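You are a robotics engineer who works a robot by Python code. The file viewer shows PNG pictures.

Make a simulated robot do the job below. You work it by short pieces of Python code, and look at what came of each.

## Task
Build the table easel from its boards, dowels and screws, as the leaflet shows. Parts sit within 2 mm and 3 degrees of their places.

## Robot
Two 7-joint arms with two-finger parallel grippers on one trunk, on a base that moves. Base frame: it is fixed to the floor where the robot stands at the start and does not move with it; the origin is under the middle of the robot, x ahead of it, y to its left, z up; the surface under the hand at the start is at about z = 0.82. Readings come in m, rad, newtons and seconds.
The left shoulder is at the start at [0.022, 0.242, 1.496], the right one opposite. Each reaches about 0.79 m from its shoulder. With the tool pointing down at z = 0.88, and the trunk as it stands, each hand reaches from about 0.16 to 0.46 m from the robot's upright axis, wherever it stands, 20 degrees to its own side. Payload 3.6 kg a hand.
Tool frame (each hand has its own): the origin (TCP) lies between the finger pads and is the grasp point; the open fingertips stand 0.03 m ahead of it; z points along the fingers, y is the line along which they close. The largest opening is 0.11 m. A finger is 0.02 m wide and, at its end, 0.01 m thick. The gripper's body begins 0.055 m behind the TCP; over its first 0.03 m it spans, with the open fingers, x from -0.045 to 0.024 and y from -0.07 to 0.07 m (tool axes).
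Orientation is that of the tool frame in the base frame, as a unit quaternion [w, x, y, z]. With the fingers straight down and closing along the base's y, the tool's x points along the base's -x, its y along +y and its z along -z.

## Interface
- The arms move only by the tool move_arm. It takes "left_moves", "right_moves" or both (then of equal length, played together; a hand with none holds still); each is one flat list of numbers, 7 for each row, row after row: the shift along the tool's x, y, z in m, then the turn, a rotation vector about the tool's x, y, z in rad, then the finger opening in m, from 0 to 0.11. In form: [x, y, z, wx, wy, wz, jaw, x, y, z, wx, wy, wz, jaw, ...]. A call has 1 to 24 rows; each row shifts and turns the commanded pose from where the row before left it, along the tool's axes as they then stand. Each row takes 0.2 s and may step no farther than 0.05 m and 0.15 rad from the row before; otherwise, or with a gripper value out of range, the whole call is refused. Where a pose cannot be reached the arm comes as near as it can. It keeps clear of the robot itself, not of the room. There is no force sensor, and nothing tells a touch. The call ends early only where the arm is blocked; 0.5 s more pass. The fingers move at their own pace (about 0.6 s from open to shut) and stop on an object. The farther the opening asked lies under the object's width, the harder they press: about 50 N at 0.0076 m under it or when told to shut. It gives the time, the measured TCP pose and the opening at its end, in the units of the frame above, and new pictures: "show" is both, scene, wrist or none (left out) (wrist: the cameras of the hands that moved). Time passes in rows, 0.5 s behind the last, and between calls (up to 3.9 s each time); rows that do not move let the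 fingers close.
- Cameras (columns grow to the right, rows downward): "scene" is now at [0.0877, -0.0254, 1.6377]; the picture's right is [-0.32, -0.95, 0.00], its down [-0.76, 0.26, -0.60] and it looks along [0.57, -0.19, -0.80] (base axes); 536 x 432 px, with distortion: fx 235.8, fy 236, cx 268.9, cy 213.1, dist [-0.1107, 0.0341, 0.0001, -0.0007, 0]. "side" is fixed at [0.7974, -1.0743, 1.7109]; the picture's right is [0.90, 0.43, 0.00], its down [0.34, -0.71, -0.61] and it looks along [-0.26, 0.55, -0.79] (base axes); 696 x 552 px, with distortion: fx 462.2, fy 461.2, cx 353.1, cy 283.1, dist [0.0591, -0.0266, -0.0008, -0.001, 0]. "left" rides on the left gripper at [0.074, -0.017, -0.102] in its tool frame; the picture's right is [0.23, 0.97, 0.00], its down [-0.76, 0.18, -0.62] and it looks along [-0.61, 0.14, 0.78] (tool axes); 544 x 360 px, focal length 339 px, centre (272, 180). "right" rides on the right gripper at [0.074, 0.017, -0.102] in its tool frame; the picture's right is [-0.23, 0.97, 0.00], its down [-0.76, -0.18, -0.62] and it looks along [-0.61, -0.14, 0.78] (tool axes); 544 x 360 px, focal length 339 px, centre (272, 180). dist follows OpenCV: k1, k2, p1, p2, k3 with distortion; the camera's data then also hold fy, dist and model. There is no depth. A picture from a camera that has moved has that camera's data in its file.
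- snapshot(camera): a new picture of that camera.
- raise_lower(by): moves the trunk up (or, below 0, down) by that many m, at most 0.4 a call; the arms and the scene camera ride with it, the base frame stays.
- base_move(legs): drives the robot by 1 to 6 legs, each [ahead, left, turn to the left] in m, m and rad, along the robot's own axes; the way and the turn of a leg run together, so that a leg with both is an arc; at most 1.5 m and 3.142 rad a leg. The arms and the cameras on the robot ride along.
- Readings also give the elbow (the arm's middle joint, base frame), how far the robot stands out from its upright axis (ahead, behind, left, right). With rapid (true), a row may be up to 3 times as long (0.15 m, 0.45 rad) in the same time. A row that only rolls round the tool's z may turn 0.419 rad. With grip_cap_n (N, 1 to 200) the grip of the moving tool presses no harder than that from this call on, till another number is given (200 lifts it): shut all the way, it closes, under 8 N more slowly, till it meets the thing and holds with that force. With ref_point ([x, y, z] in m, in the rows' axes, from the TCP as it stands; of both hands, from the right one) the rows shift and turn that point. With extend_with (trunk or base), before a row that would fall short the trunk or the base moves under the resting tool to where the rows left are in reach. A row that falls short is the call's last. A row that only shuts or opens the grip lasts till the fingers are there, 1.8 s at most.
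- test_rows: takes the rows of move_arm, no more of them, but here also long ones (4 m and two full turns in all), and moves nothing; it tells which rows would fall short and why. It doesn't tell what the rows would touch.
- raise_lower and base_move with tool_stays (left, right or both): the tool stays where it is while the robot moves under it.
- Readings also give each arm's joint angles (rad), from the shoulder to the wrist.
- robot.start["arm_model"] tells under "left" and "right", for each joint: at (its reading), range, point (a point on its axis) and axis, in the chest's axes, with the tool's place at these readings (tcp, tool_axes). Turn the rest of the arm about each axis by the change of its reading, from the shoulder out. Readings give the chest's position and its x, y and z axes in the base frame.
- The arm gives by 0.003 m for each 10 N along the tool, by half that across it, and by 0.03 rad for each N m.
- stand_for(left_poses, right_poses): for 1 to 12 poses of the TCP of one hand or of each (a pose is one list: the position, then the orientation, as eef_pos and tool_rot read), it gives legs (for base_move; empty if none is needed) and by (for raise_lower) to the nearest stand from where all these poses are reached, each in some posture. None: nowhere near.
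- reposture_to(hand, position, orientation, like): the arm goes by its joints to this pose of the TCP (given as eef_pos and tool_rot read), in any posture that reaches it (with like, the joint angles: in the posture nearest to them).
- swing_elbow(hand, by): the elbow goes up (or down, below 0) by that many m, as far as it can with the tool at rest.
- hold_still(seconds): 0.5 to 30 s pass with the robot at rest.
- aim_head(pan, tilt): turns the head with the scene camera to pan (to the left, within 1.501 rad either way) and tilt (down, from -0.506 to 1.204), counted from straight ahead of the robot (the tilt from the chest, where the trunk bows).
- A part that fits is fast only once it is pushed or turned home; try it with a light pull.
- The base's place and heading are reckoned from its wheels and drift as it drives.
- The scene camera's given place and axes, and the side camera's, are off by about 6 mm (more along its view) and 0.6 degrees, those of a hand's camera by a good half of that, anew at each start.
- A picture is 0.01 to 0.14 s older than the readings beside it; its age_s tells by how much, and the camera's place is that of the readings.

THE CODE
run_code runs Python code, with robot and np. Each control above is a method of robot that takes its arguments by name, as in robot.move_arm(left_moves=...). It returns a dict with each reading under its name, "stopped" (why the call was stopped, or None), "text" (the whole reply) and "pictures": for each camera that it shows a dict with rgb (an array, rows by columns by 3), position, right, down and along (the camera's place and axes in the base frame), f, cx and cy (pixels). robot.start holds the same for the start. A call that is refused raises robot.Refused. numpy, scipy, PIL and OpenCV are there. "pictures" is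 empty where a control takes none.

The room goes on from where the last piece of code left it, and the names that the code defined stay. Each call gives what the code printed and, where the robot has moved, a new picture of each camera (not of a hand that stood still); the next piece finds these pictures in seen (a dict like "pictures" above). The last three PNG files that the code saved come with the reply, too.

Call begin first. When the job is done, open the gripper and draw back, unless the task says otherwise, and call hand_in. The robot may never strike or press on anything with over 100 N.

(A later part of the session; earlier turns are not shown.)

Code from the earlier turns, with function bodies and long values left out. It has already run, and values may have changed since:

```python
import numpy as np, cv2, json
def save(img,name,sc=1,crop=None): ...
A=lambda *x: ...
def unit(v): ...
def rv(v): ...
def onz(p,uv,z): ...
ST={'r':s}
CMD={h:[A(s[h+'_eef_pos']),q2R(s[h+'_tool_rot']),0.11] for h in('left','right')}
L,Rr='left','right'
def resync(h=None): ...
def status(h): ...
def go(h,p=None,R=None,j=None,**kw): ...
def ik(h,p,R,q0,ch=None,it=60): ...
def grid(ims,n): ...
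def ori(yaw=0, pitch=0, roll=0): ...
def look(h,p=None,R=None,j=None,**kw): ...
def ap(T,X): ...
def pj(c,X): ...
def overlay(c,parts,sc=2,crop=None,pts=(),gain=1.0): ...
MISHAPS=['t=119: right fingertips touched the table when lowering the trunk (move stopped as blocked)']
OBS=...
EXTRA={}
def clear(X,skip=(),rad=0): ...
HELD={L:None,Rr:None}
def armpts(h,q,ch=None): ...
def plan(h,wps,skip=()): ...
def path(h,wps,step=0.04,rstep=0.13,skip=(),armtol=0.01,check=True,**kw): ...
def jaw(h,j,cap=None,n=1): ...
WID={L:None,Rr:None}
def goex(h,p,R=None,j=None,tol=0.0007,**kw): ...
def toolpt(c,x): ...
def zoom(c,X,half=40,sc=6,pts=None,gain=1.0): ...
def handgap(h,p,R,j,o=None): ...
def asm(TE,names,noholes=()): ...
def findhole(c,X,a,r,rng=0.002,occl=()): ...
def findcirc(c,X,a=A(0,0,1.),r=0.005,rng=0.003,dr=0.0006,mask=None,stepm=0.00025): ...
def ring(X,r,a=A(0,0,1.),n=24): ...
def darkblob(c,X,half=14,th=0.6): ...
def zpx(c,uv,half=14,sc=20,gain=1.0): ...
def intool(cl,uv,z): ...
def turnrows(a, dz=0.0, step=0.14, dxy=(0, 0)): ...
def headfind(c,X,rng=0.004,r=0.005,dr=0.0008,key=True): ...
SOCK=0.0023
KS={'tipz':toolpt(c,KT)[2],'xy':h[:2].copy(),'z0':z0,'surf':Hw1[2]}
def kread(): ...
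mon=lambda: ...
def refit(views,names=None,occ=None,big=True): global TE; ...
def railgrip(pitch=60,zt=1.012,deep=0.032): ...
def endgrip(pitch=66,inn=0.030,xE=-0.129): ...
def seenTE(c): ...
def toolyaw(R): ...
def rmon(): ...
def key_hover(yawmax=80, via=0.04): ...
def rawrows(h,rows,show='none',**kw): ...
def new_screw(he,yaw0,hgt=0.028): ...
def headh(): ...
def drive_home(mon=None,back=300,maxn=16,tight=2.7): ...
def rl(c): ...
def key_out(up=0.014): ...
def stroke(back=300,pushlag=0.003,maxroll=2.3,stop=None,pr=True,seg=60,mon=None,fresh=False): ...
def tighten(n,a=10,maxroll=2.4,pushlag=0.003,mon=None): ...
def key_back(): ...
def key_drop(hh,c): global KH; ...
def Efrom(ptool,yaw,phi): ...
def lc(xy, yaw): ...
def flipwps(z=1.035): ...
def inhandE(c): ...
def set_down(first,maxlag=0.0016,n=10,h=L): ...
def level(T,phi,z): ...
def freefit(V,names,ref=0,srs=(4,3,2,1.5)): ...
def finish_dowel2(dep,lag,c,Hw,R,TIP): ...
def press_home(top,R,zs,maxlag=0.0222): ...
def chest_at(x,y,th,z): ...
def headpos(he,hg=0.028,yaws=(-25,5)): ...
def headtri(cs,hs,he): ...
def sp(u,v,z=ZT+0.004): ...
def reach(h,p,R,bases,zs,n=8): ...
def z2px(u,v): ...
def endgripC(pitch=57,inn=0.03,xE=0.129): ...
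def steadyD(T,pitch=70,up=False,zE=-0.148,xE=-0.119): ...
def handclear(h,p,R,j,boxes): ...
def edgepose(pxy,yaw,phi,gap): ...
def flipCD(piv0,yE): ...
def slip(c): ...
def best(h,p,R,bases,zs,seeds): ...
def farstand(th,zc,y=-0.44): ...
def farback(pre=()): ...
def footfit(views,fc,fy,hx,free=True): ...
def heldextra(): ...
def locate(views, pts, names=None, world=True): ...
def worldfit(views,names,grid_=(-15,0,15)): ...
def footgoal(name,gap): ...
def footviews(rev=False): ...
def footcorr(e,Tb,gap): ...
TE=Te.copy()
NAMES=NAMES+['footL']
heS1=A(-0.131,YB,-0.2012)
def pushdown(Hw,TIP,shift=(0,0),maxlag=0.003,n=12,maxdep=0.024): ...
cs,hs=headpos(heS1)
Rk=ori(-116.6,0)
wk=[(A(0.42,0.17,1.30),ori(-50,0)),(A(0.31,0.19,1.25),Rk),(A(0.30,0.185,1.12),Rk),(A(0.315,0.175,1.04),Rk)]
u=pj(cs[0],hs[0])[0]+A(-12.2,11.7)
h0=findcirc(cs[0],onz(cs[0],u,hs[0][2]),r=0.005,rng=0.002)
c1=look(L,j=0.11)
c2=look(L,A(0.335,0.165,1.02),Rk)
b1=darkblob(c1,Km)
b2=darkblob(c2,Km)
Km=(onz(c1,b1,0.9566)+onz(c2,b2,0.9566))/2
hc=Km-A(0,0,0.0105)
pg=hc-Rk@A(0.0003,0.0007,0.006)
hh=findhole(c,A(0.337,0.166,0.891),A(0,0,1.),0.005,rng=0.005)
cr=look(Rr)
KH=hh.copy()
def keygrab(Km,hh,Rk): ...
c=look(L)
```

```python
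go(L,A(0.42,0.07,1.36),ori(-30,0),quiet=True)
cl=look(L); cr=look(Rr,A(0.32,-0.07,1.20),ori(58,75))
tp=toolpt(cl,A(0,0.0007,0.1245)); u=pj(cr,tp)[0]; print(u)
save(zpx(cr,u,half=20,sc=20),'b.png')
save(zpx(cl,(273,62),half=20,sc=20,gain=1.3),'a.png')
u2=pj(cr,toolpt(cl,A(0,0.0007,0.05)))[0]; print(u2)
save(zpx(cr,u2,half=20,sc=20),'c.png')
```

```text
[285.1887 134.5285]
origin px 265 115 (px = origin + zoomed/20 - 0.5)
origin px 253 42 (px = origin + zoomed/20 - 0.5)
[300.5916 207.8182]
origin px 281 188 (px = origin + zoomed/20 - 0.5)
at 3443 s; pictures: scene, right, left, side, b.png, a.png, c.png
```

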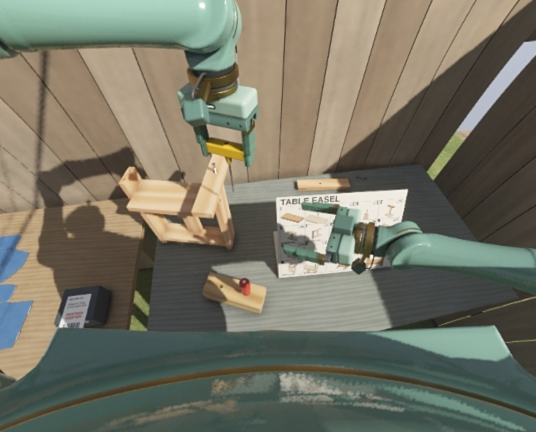

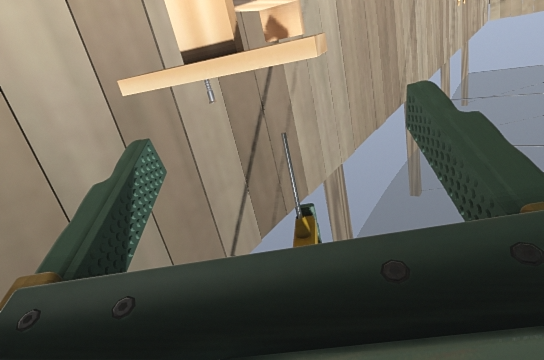

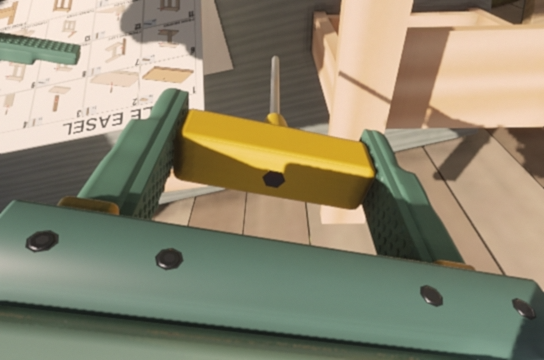

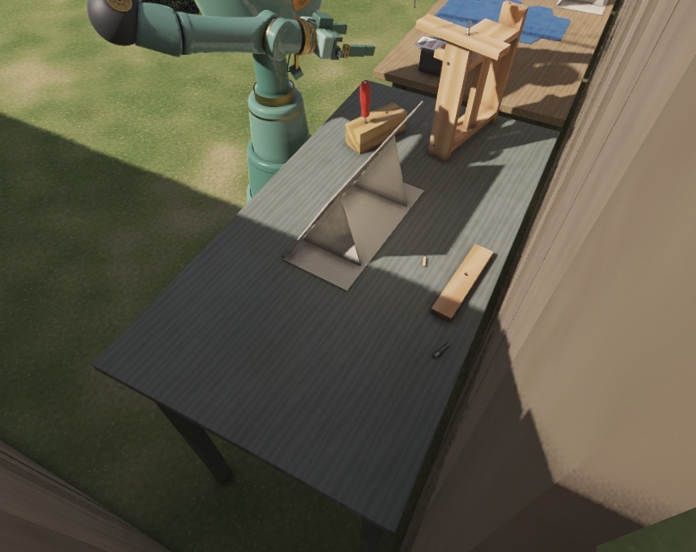

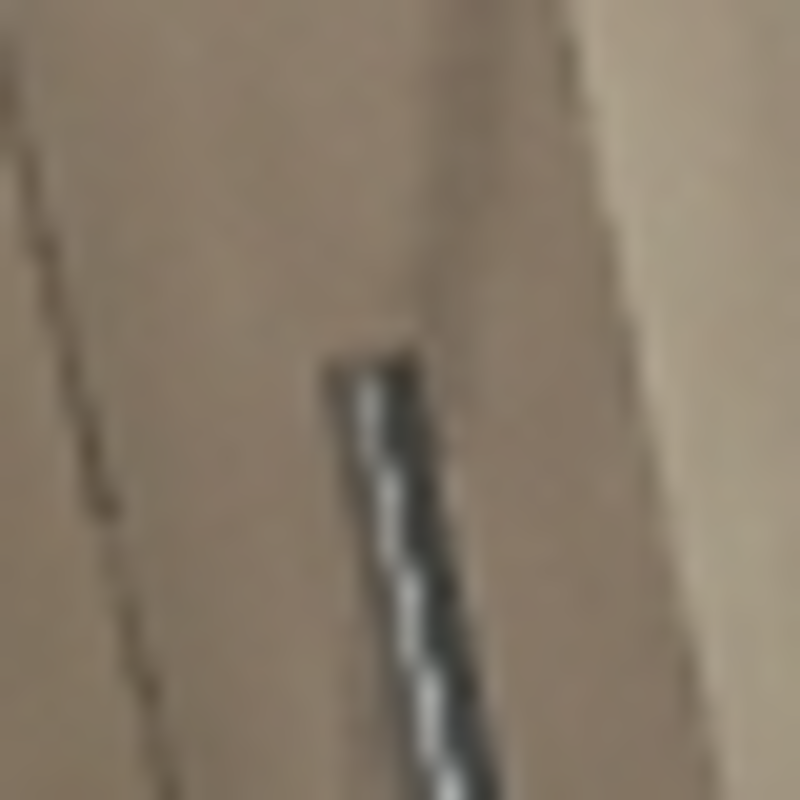

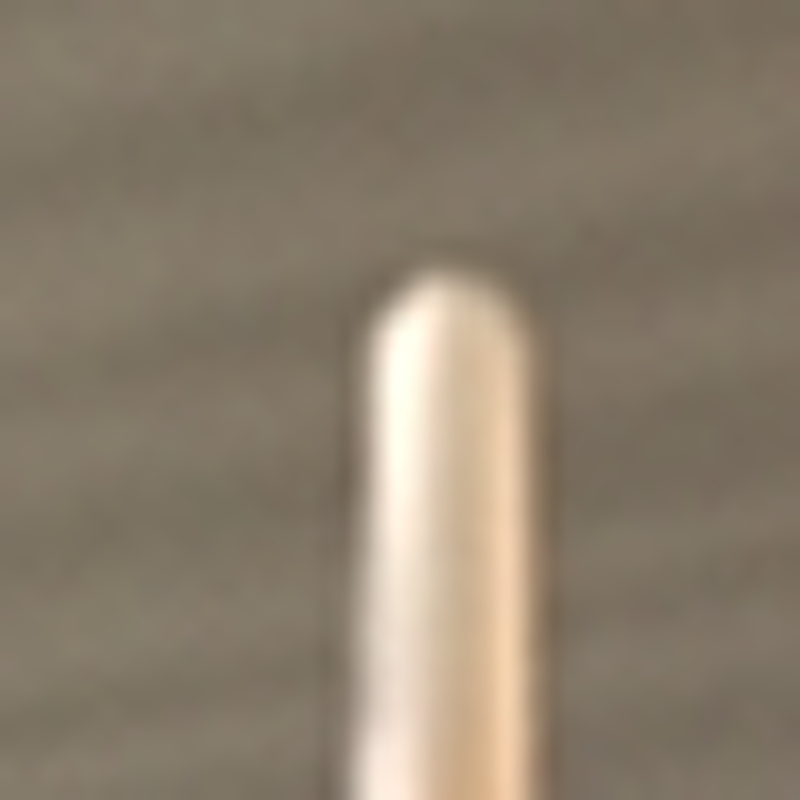

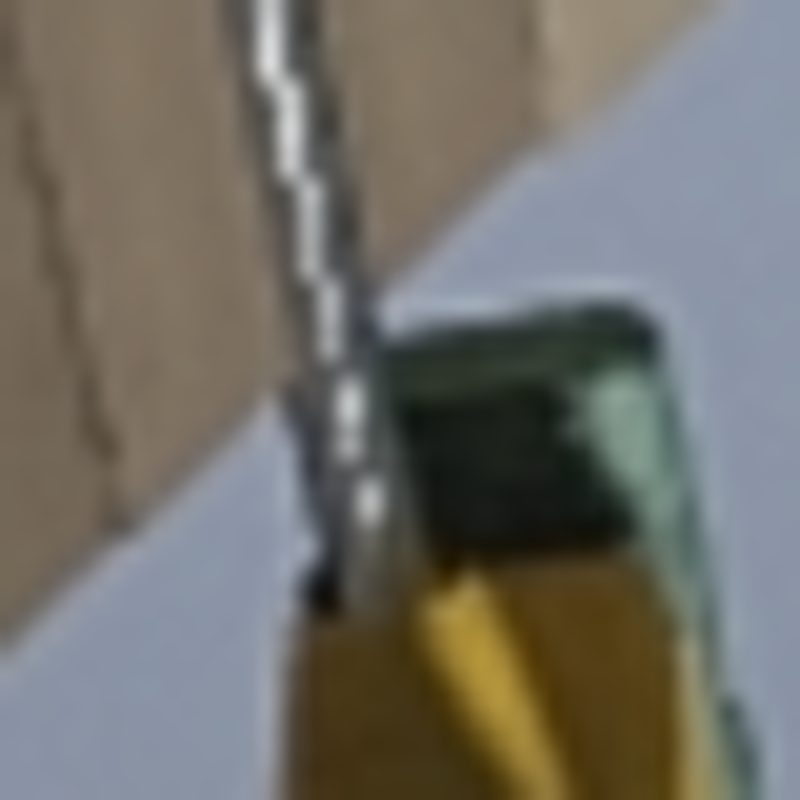

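```python
KT=intool(cl,(275.0,58.3),0.1245); print(KT)
go(L,A(0.46,0.20,1.37),ori(0,0),quiet=True)
bx={n:EXTRA[n] for n in ('ledge','footL','upL')}; bx['leaflet']=OBS['leaflet']
for pitch in (55,60,65,70,80):
    for zE in (-0.146,):
        p,R=steadyD(TE,pitch,zE=zE)
        q,ok=ik(Rr,p,R,A(1.6,0.05,-2.4,1.2,0.7,0.4,0.8),it=100)[:2]
        print(pitch,np.round(p,3),handclear(Rr,p,R,0.09,bx),handclear(Rr,p-0.04*R[:,2],R,0.09,bx),ok,np.round(q,2),{k:round(v,3) for k,v in clear(armpts(Rr,q),rad=0.05).items() if v<0.06})
```

```text
[-0.0002  0.0015  0.1245]
55 [0.527 0.11  1.144] {'ledge': 0.007, 'footL': 0.007, 'upL': 0.011, 'leaflet': 0.03} {'ledge': 0.046, 'footL': 0.006, 'upL': 0.013, 'leaflet': 0.052} True [ 1.5  -0.19 -2.55  0.83  0.52  0.63  1.02] {}
60 [0.527 0.109 1.141] {'ledge': 0.006, 'footL': 0.01, 'upL': 0.011, 'leaflet': 0.018} {'ledge': 0.045, 'footL': 0.009, 'upL': 0.014, 'leaflet': 0.037} True [ 1.45 -0.16 -2.51  0.81  0.59  0.67  0.87] {}
65 [0.527 0.108 1.139] {'ledge': 0.006, 'footL': 0.014, 'upL': 0.011, 'leaflet': 0.012} {'ledge': 0.044, 'footL': 0.011, 'upL': 0.016, 'leaflet': 0.023} True [ 1.38 -0.13 -2.43  0.77  0.57  0.72  0.78] {}
70 [0.526 0.107 1.137] {'ledge': 0.005, 'footL': 0.018, 'upL': 0.011, 'leaflet': 0.011} {'ledge': 0.042, 'footL': 0.014, 'upL': 0.017, 'leaflet': 0.014} True [ 1.31 -0.11 -2.36  0.71  0.54  0.79  0.7 ] {'leaflet': 0.059}
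80 [0.526 0.106 1.132] {'ledge': 0.005, 'footL': 0.022, 'upL': 0.011, 'leaflet': 0.009} {'ledge': 0.04, 'footL': 0.021, 'upL': 0.02, 'leaflet': -0.006} True [ 1.15 -0.15 -2.25  0.47  0.44  1.03  0.59] {'leaflet': 0.024}
at 3445 s; pictures: scene, left, side
```

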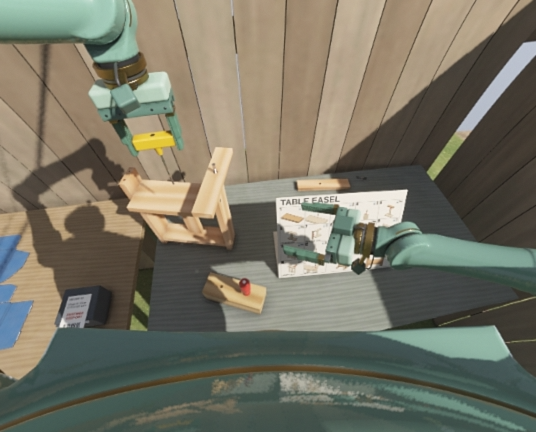

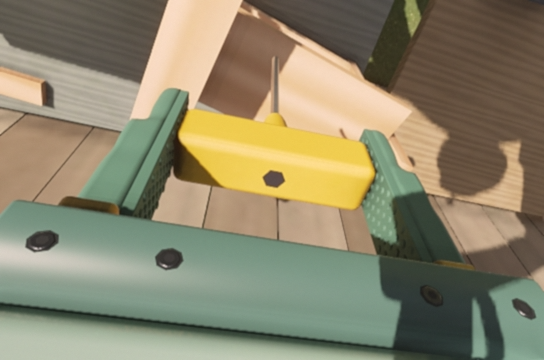

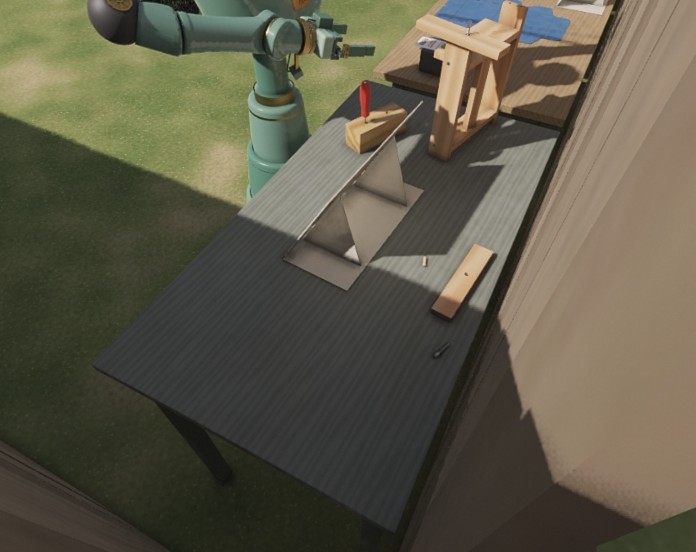

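```python
T,d=OBS['leaflet']; LC=ap(T,A(-d[0]/2,d[1]/2,0)); LC2=ap(T,A(d[0]/2,d[1]/2,0)); print(LC,LC2)
ca=look(Rr,A(0.31,-0.10,1.15),ori(50,62))
cb=look(Rr,A(0.40,-0.15,1.20),ori(70,40))
save(grid([overlay(v,[(T,d,[])],sc=1,pts=[LC]) for v in (ca,cb)],2),'a.png')
save(grid([zoom(v,LC,half=35,sc=7,pts=np.array([LC])) for v in (ca,cb)],2),'b.png')
```

```text
[ 0.5103 -0.0488  1.0928] [ 0.4699 -0.4769  1.0928]
at 3449 s; pictures: scene, right, side, a.png, b.png
```

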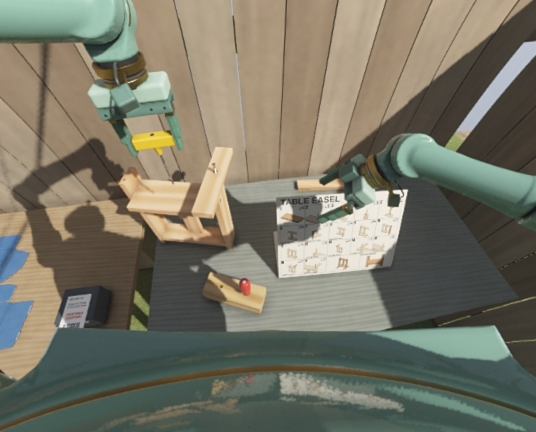

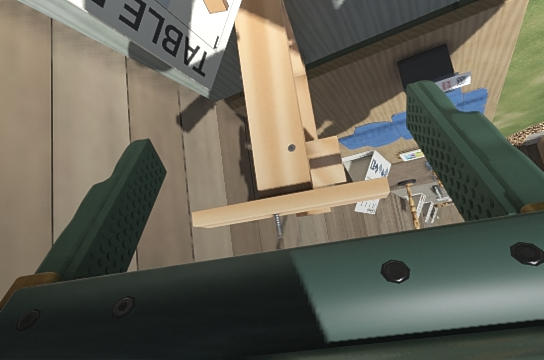

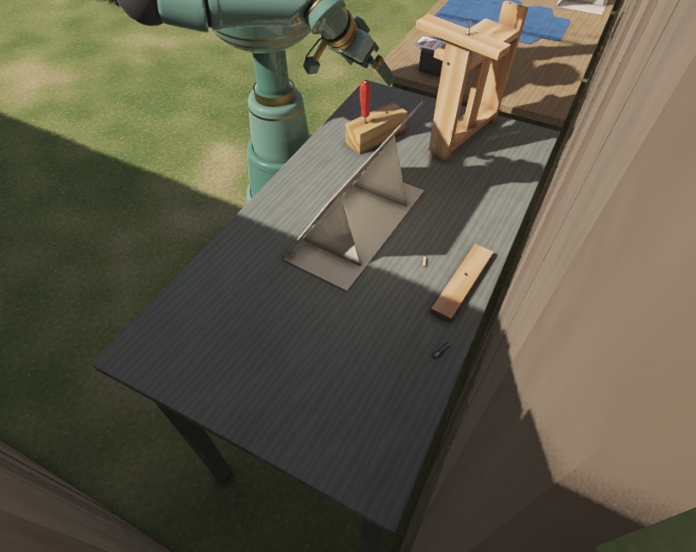

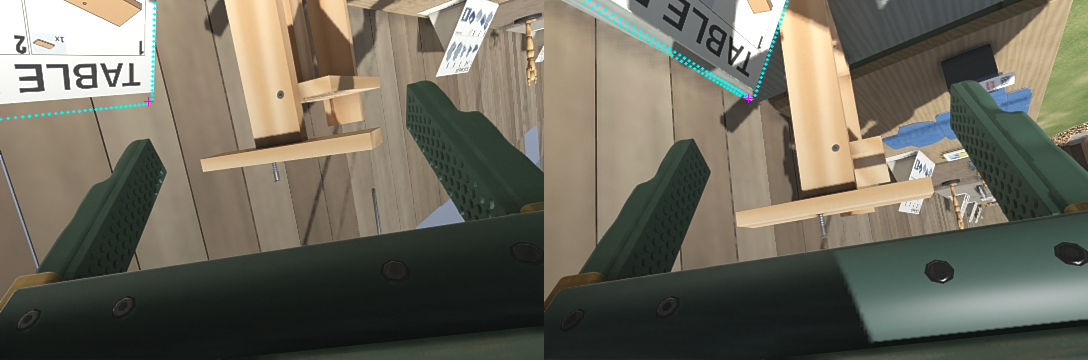

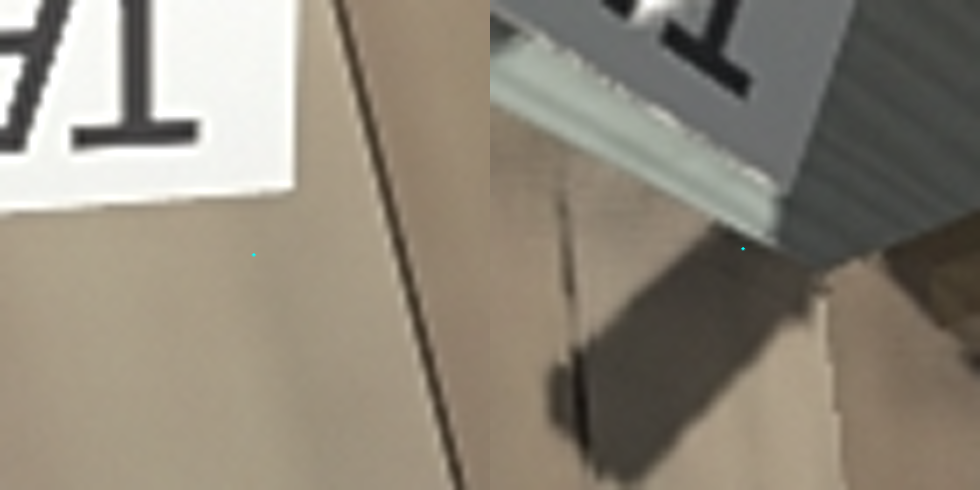

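```python
pe,Re=steadyD(TE,64,zE=-0.1455,xE=-0.122)
wps=[(pe-0.075*Re[:,2]+A(-0.01,0,0.015),Re,0.10),(pe-0.04*Re[:,2],Re,0.10)]
plan(Rr,wps+[(pe,Re,0.10)])
path(Rr,wps,quiet=True)
c=goex(Rr,pe-0.03*Re[:,2],Re)
Ts_=seenTE(c); print(np.round((ap(Ts_,A(-0.131,-0.011,-0.146))-ap(TE,A(-0.131,-0.011,-0.146)))*1e3,1))
save(overlay(c,asm(TE,NAMES)),'a.png')
```

```text
hand {'leaflet': 0.012, 'ledge': 0.007, 'upL': 0.016, 'footL': 0.009} arm {} q [ 0.92 -0.02 -1.11  0.79  2.12 -0.88 -1.1 ] True | every row is in reach
fit n 167 med px 0.2 in 0.96 x [ 2.14 -0.34 -1.25 -4.24] sd [0.34 0.18 0.05 2.58]
[ 1.6 -0.1 -1.2]
at 3454 s; pictures: scene, right, side, a.png
```

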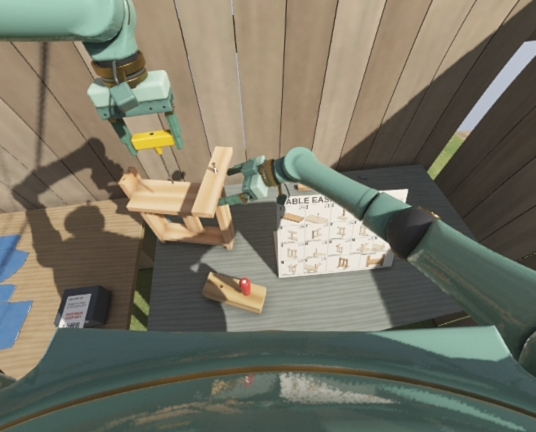

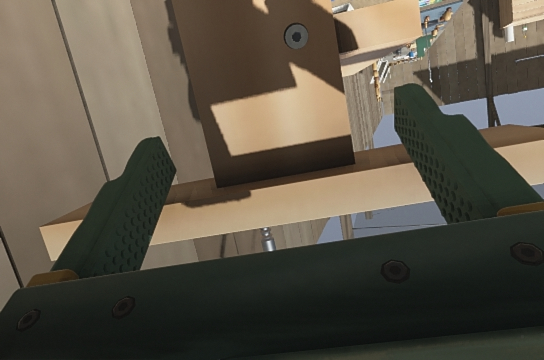

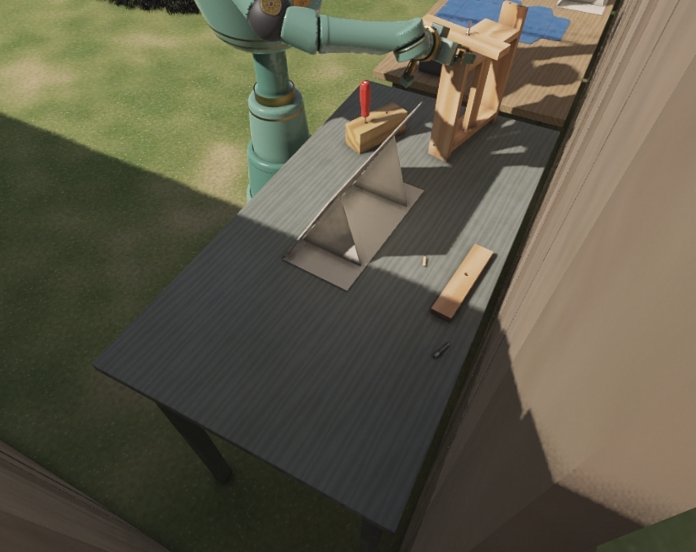

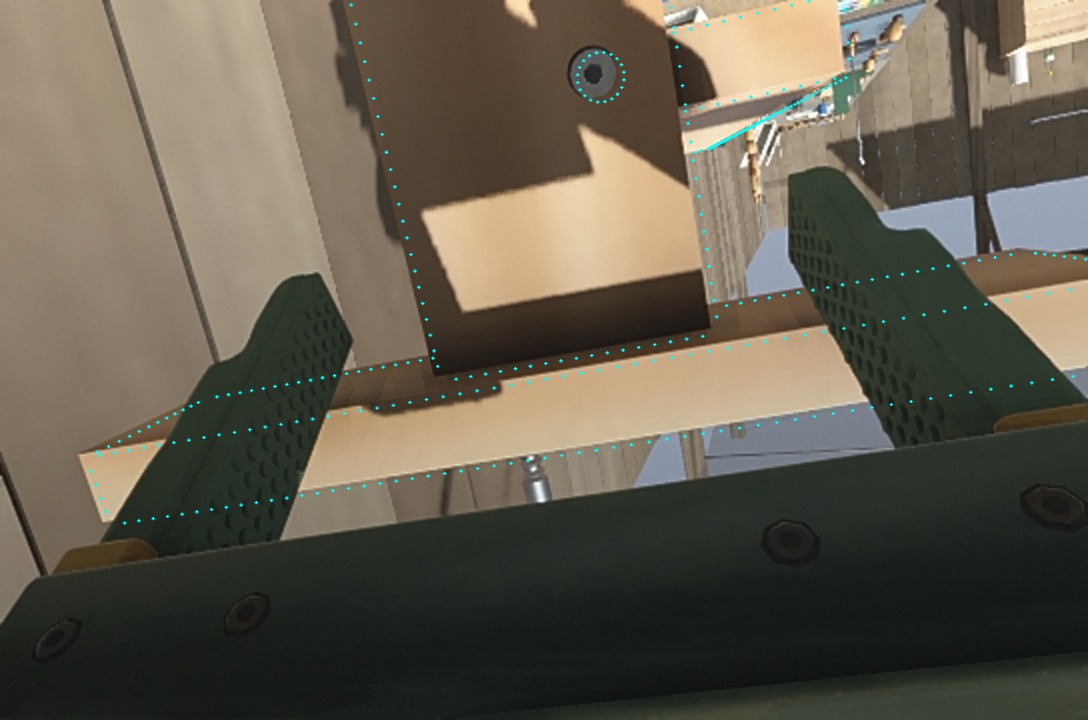

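```python
pe=pe+A(0.0016,-0.0001,-0.0012)
go(Rr,pe-0.012*Re[:,2],step=0.01,quiet=True)
c=goex(Rr,pe,Re)
jaw(Rr,0.078)
jaw(Rr,0.0,cap=200); WID[Rr]=ST['r']['right_width']; print(WID)
rref=look(Rr); status(Rr)
Ts_=seenTE(rref); print('seen',np.round((ap(Ts_,heS1)-ap(TE,heS1))*1e3,1))
X=ap(TE,heS1)+A(0,0,0.04+0.1245)
for y0 in (30,45,60):
    q,ok=ik(L,X,ori(y0,0),A(*ST['r']['left_joint angles']),it=100)[:2]; print(y0,ok,np.round(q,2))
```

```text
{'left': 0.0755, 'right': 0.0677}
right t 3459.9 p [0.5268 0.1042 1.1377] err mm [-0.6383 -1.0257 -0.1795] rot deg [ 0.   -0.01 -0.04] w 0.0677 q [ 0.91 -0.03 -1.09  0.79  2.09 -0.89 -1.1 ]
fit n 105 med px 0.32 in 0.88 x [ 1.23 -0.48 -0.89  1.56] sd [0.37 0.28 0.06 3.2 ]
seen [ 1.4 -0.5 -0.9]
30 True [ 1.94  0.35 -2.01  1.22  2.52 -1.7   1.97]
45 True [ 1.97  0.34 -2.06  1.22  2.55 -1.66  2.2 ]
60 True [ 2.    0.32 -2.12  1.22  2.58 -1.62  2.43]
at 3460 s; pictures: scene, right, side
```

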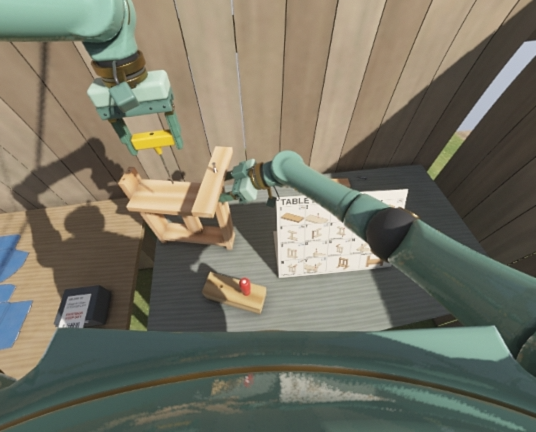

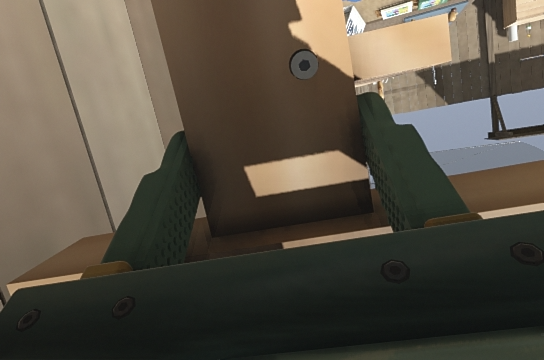

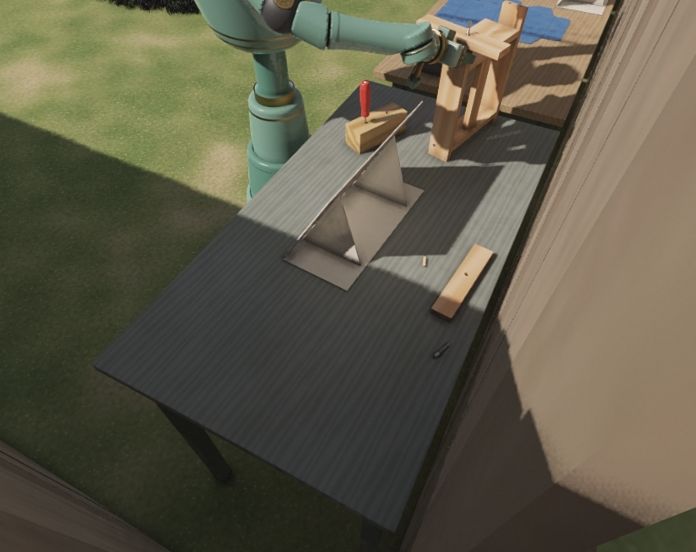

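```python
new_screw(heS1,55,hgt=0.0283)
go(L,A(0.52,0.14,1.385),ori(30,0),quiet=True)
key_hover(58)
c=look(L)
X=A(*KS['xy'],KS['tipz']+SOCK)
hh=headfind(c,X,rng=0.005); print((hh-X)*1e3, headfind.q, handgap(L,CMD[L][0],CMD[L][1],0.075))
save(zoom(c,X,half=25,sc=12,pts=np.vstack([ring(hh,0.005),toolpt(c,KT)])),'b.png')
if np.linalg.norm(hh-X)<0.004 and headfind.q>0.05:
    KS['xy']=hh[:2].copy()
    r=stroke(back=290,fresh=True,pushlag=0.0012,seg=30,mon=rmon)
    print(r, headh()*1e3)
    c=look(L); save(zoom(c,X,half=25,sc=12),'a.png')
```

```text
start yaw 55.0 q7 2.38
[ 0.7 -0.5  0. ] 0.11106471 0.11113994147296061
head 28.3; off [0.3 0.5] q 0.10 z0 -1.5 r0 0.0 | -1.0/2.5/0.2 -2.2/1.3/0.3 -2.1/1.6/0.3 -2.6/1.2/0.3 -2.5/1.6/0.1 -2.6/1.5/0.4 -2.7/1.5/0.4 -3.1/1.3/0.1 -3.4/1.2/0.4 -3.5/1.3/0.4 | ok q7 -2.63 R: [-0.   0.4  0. ] mm 0.0 deg
ok 27.078902132287695
at 3482 s; pictures: scene, left, side, b.png, a.png
```

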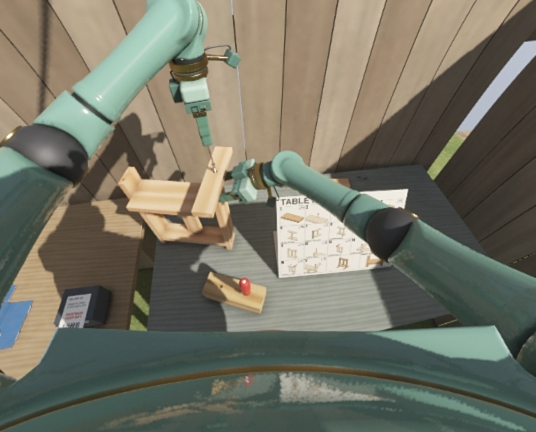

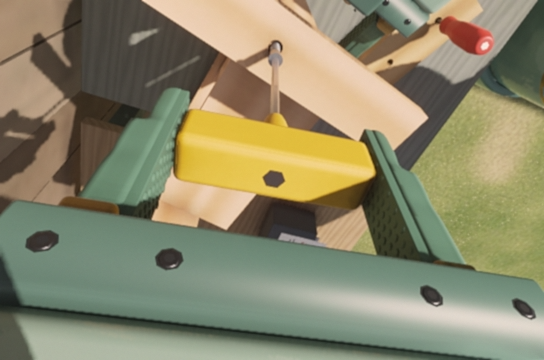

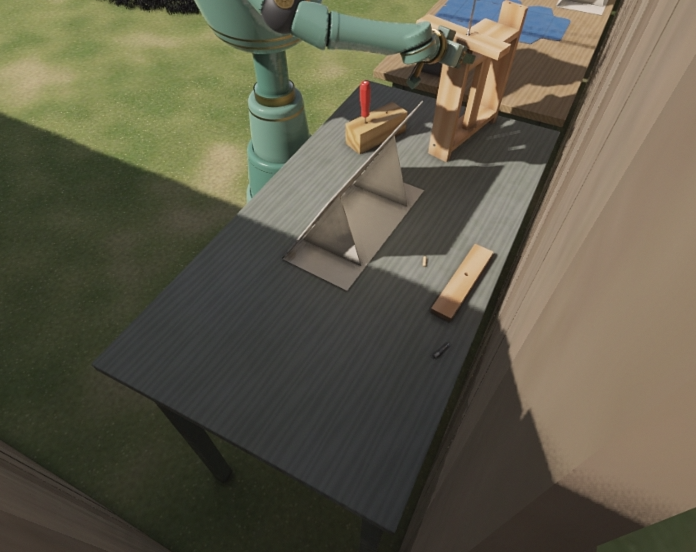

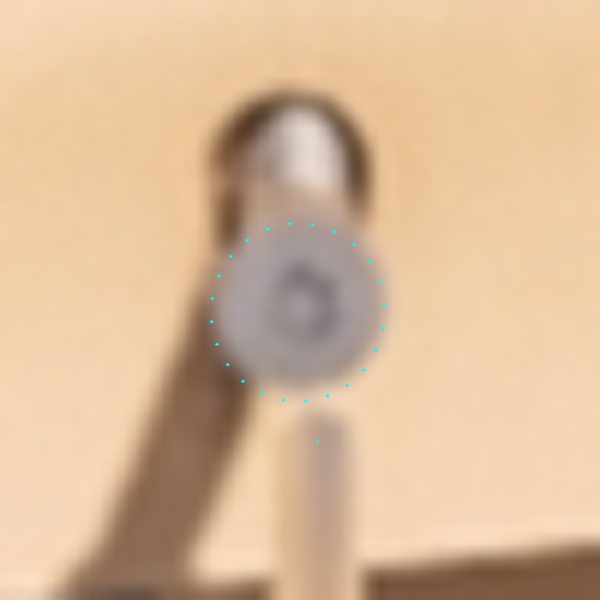

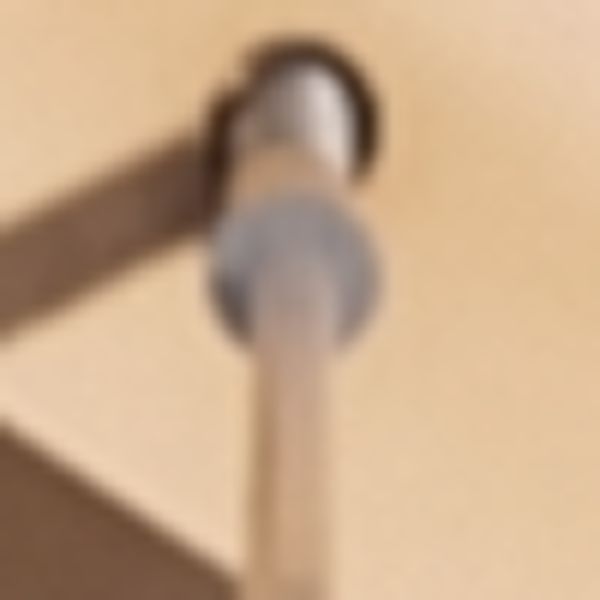

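```python
for i in range(4):
    r=stroke(mon=rmon)
    if r!='ok': break
print(r, headh()*1e3)
c=look(L); save(zoom(c,A(*KS['xy'],KS['surf']),half=30,sc=10),'a.png')
```

```text
head 27.1; off [ 0.1 -0.2] q 0.11 z0 -1.1 r0 -0.1 | -2.8/2.5/0.1 -2.9/2.8/0.2 -3.9/2.4/0.3 -3.7/3.3/0.3 -4.5/3.0/0.4 -5.9/2.0/0.5 | ok q7 -2.62 R: [-0.   0.4  0. ] mm 0.0 deg
head 23.5; off [-0.2  0.3] q 0.11 z0 -1.4 r0 -0.1 | -1.6/3.7/0.7 -2.0/3.3/0.8 -2.2/3.4/0.9 -2.6/3.4/0.7 -3.9/2.5/0.6 -4.0/3.1/0.7 | ok q7 -2.61 R: [0.1 0.4 0. ] mm -0.1 deg
head 21.8; off [0.4 0.2] q 0.12 z0 -0.8 r0 -0.0 | -2.1/3.2/0.5 -3.1/2.4/0.8 -2.8/3.5/0.9 -3.8/2.8/0.6 -3.4/3.7/0.4 -4.1/3.3/0.6 | ok q7 -2.59 R: [0.2 0.5 0. ] mm -0.4 deg
head 20.0; off [0.2 0.2] q 0.12 z0 -1.6 r0 -0.1 | -2.4/2.9/0.8 -2.8/2.8/0.8 -2.8/3.4/0.7 -3.6/2.9/1.0 -3.8/3.2/1.0 -4.5/3.0/1.1 | ok q7 -2.54 R: [0.2 0.4 0. ] mm -0.6 deg
ok 17.79038801260624
at 3558 s; pictures: scene, left, side, a.png
```

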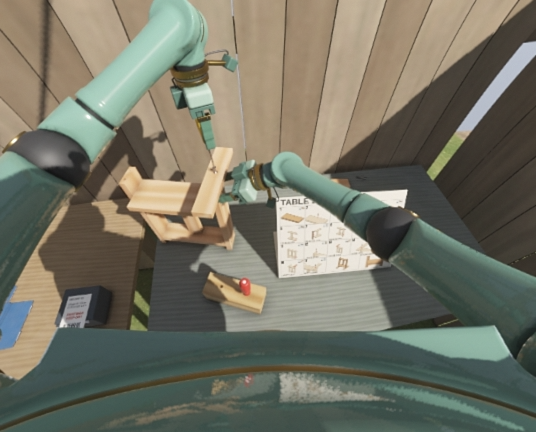

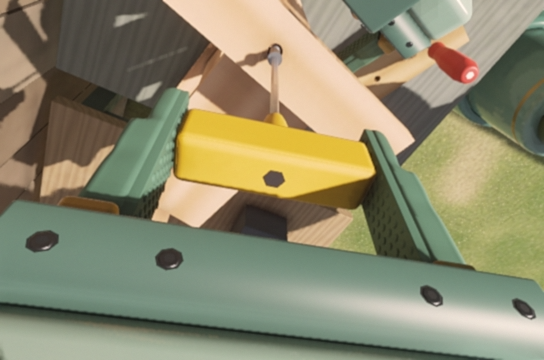

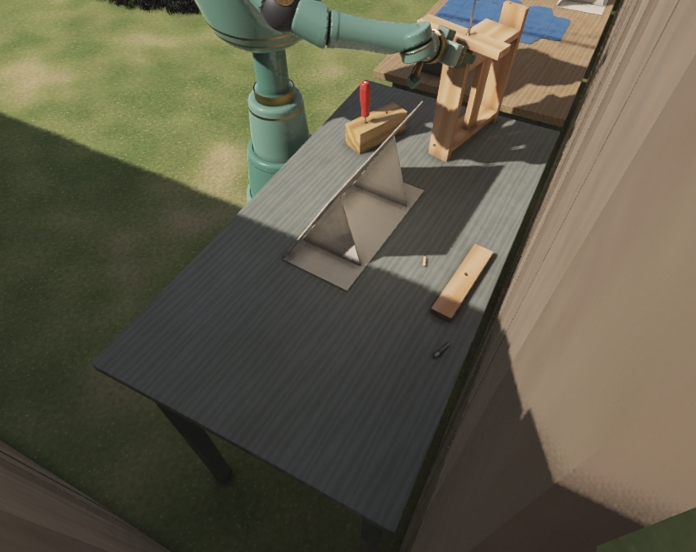

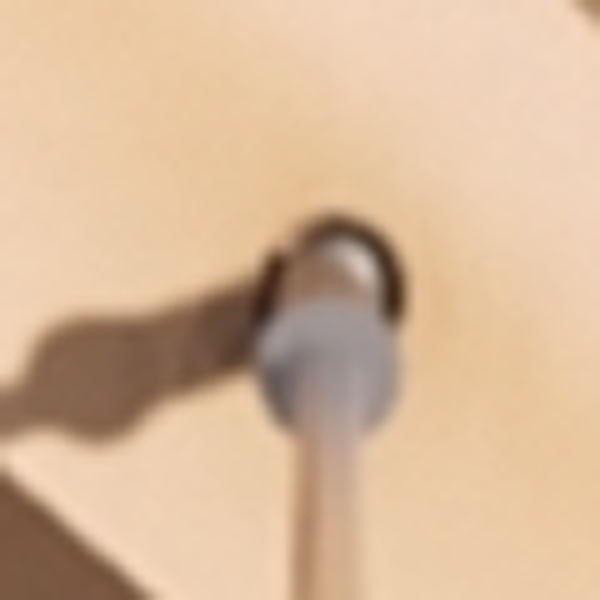

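```python
r=drive_home(mon=rmon,tight=2.9)
print(r, headh()*1e3)
c=look(L); save(zoom(c,A(*KS['xy'],KS['surf']),half=25,sc=12),'a.png')
```

```text
head 17.8; off [ 0.5 -0.3] q 0.13 z0 -1.9 r0 -0.0 | -3.4/1.9/1.1 -3.6/2.4/0.9 -3.1/3.7/1.0 -3.3/3.7/1.1 -4.3/2.9/1.1 -5.0/2.8/0.8 | ok q7 -2.52 R: [0.4 0.4 0. ] mm -0.7 deg
head 15.1; off [0.2 0.1] q 0.13 z0 -2.3 r0 0.0 | -1.9/3.4/1.2 -3.2/2.2/1.1 -2.6/3.6/1.3 -2.6/3.9/0.9 -3.6/3.0/1.1 -4.6/2.6/1.1 | ok q7 -2.48 R: [ 1.6  1.  -1.2] mm -0.8 deg
head 12.9; off [-0.3 -0.2] q 0.14 z0 -3.2 r0 -0.0 | -2.5/2.8/1.4 -1.9/3.8/1.2 -3.4/2.4/1.1 -3.2/3.4/1.5 -3.4/3.5/1.3 -4.8/2.5/1.1 | ok q7 -2.44 R: [ 1.6  0.8 -1.1] mm -0.9 deg
head 10.4; off [ 0.3 -0.2] q 0.15 z0 -3.5 r0 0.0 | -0.0/5.3/0.1 -3.3/2.0/1.1 -3.6/2.6/1.5 -3.8/3.1/1.3 -4.8/2.6/1.5 -4.6/3.4/1.7 | ok q7 -2.41 R: [ 1.7  0.8 -1.1] mm -1.1 deg
head 8.1; off [-0.4  0. ] q 0.16 z0 -4.1 r0 0.1 | -3.1/2.2/0.8 -3.3/2.6/1.0 -2.8/3.8/1.2 -4.1/2.7/0.9 -4.6/2.8/1.0 -4.5/3.5/1.0 | ok q7 -2.39 R: [ 1.6  0.9 -1.1] mm -1.1 deg
head 5.9; off [-0.2  0.1] q 0.17 z0 -5.1 r0 0.0 | -0.7/4.6/0.0 -0.5/4.8/0.2 0.9/6.2/0.0 0.0/5.3/0.2 -0.3/5.0/0.2 0.6/5.9/-0.0 | missed q7 -2.35 R: [ 1.9  0.7 -1.1] mm -0.6 deg
head 5.9; off [-0.3 -0.4] q 0.17 z0 -4.8 r0 0.1 | 0.0/5.3/-0.0 -0.4/4.9/0.1 -0.3/5.0/-0.1 -0.2/5.1/0.1 0.6/5.9/-0.1 -2.3/3.0/0.5 | missed q7 -2.33 R: [ 1.6  1.  -1.1] mm -0.7 deg
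head 5.9; off [-0.4  0.1] q 0.17 z0 -5.5 r0 -0.1 | -0.5/4.8/-0.2 -3.3/2.0/-0.1 -3.5/1.8/1.9 -3.5/2.8/1.8 -4.7/2.2/1.9 -4.7/3.0/2.1 | ok q7 -2.31 R: [ 1.6  1.3 -1.1] mm -1.4 deg
head 3.5; off [ 0.2 -0. ] q 0.16 z0 -5.1 r0 0.1 | -3.2/2.1/1.0 -2.7/3.3/1.0 -3.7/2.6/1.0 -3.7/3.3/1.2 -4.1/3.3/1.1 -5.2/2.6/1.0 | ok q7 -2.28 R: [ 1.5 -0.  -0.7] mm -1.6 deg
head 0.6; off [0.1 0.6] q 0.12 z0 -5.5 r0 -0.0 | -1.6/3.7/2.0 -2.4/2.7/1.9 -2.3/3.0/1.9 -1.7/3.8/2.1 -1.6/3.6/2.0 -1.7/3.3/2.6 -1.8/3.2/3.1 | torque q7 1.24 R: [ 1.8  0.3 -0.5] mm -2.9 deg
torque 0.5937493589609488
at 3733 s; pictures: scene, left, side, a.png
```

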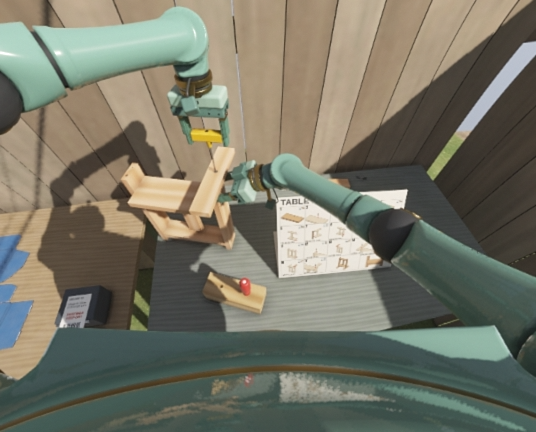

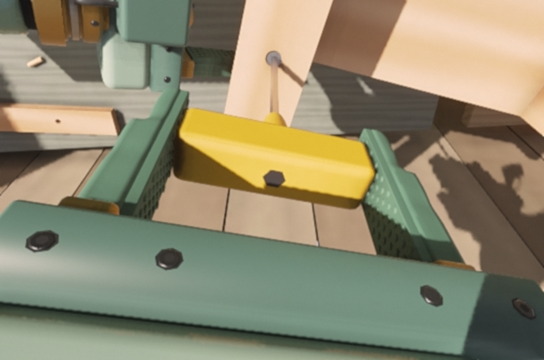

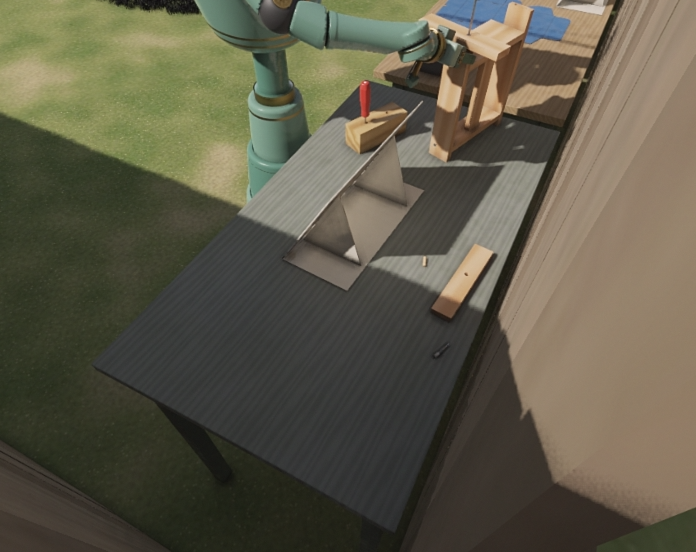

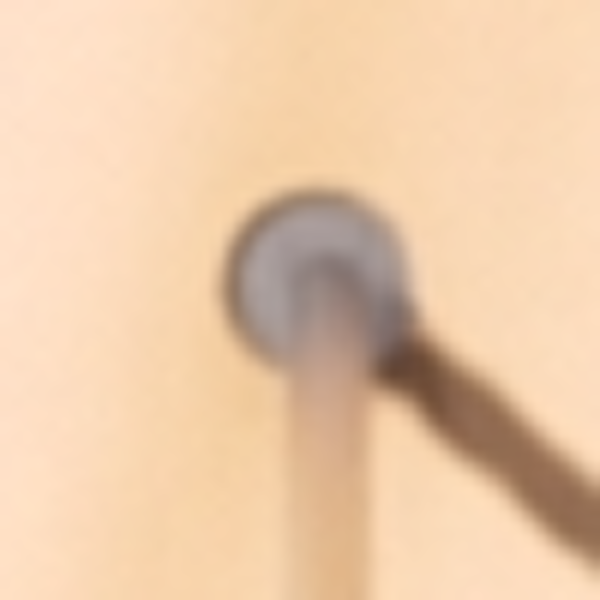

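```python
MISHAPS.append('t~3650: key rode on the left foot screw head for two strokes; then seated')
tighten(3,a=4,maxroll=3.35,mon=rmon)
rawrows(L,turnrows(np.radians(-4.5),step=0.05))
c=look(L); print('roll',rl(c),rmon())
key_out(0.05); resync(L)
c=look(L); print(rmon())
save(zoom(c,A(*KS['xy'],KS['surf']),half=25,sc=12),'a.png')
cr=look(Rr); save(zoom(cr,ap(TE,heS1),half=60,sc=6),'b.png')
```

```text
head 1.3 lag 3.4 roll 3.8 q7 1.18 w 0.0754 R: [ 2.   0.2 -0.5] mm -2.8 deg
roll 1.2821709238438155 R: [ 1.7 -0.1 -0.5] mm -1.6 deg
R: [ 1.9 -0.1 -0.5] mm -0.6 deg
at 3738 s; pictures: scene, left, side, a.png, b.png
```

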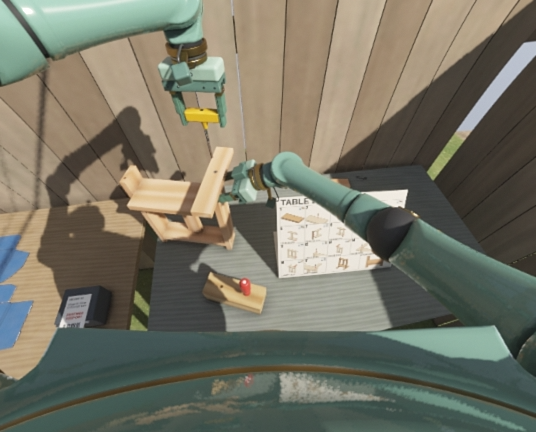

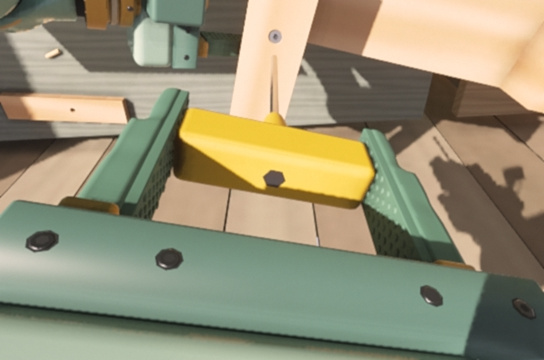

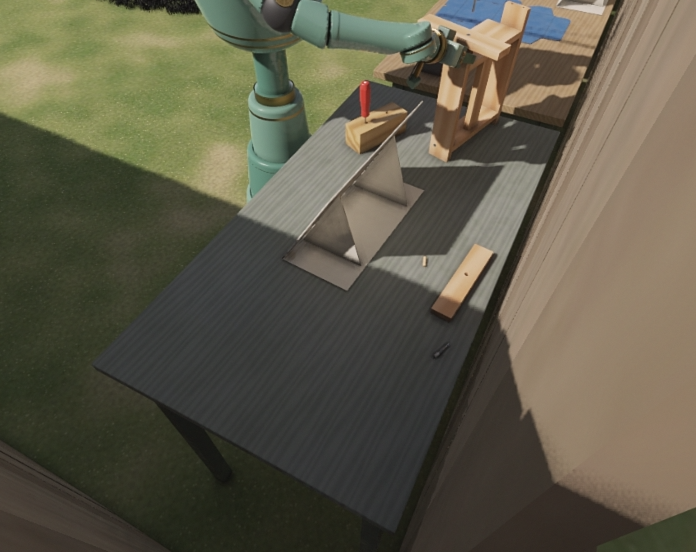

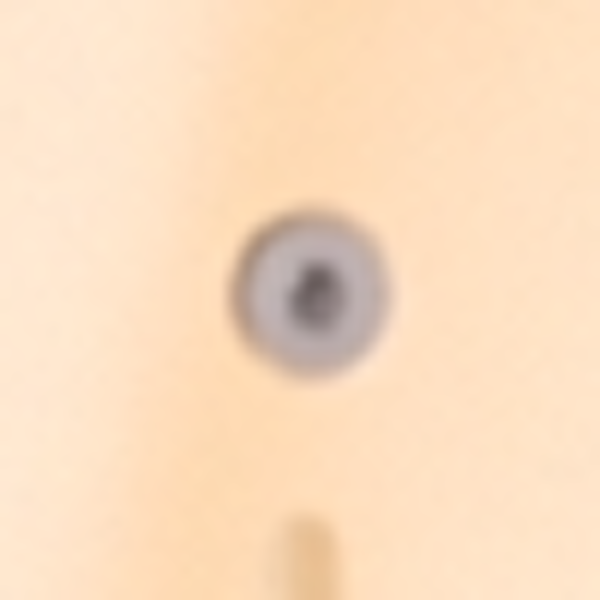

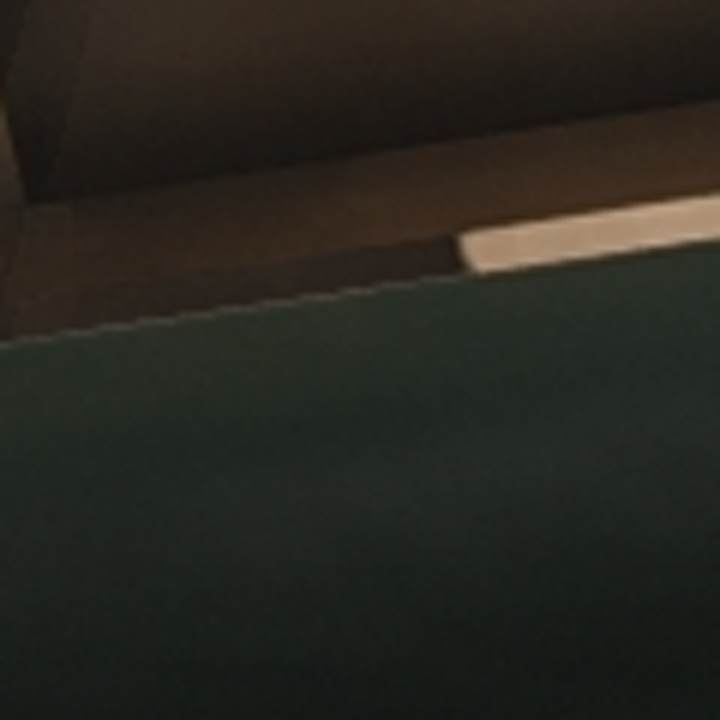

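```python
jaw(Rr,0.10); WID[Rr]=0
resync(Rr)
path(Rr,[(pe-0.04*Re[:,2],Re),(pe-0.075*Re[:,2]+A(-0.01,0,0.015),Re)],quiet=True,check=False,step=0.02)
Rv=ori(62,62)
cr=look(Rr,A(0.445,-0.02,1.20),Rv); print(cr['position'])
save(zoom(cr,ap(TE,heS1),half=40,sc=9),'b.png')
path(Rr,[(A(0.32,-0.12,1.13),ori(58,50))],quiet=True)
def key_back2():
    Rk=ori(-116.6,0)
    path(L,[(A(0.36,0.16,1.36),ori(-70,0)),(A(0.31,0.19,1.30),Rk),(A(0.30,0.185,1.14),Rk),(A(0.305,0.185,1.05),Rk),(KH+A(0,0,0.026)-Rk@KT,Rk)],quiet=True)
    c=look(L)
    for i in range(3):
        hh=findhole(c,KH,A(0,0,1.),0.005,rng=0.005); e=hh-toolpt(c,KT); e[2]=0
        print('hole',hh,'off',np.round(e*1e3,1)); save(zoom(c,hh,half=20,sc=12,pts=np.vstack([ring(hh,0.005),toolpt(c,KT)])),'a.png')
        if np.linalg.norm(e)<0.001: break
        c=look(L,CMD[L][0]+e)
    return hh,c
go(L,CMD[L][0]+A(0,0,0.015),quiet=True)
hh,c=key_back2()
```

```text
[ 0.3754 -0.122   1.1846]
hole [0.3378 0.1627 0.891 ] off [-0.   1.5  0. ]
hole [0.338  0.1623 0.891 ] off [ 0.4 -0.8  0. ]
at 3752 s; pictures: scene, right, left, side, b.png, a.png
```

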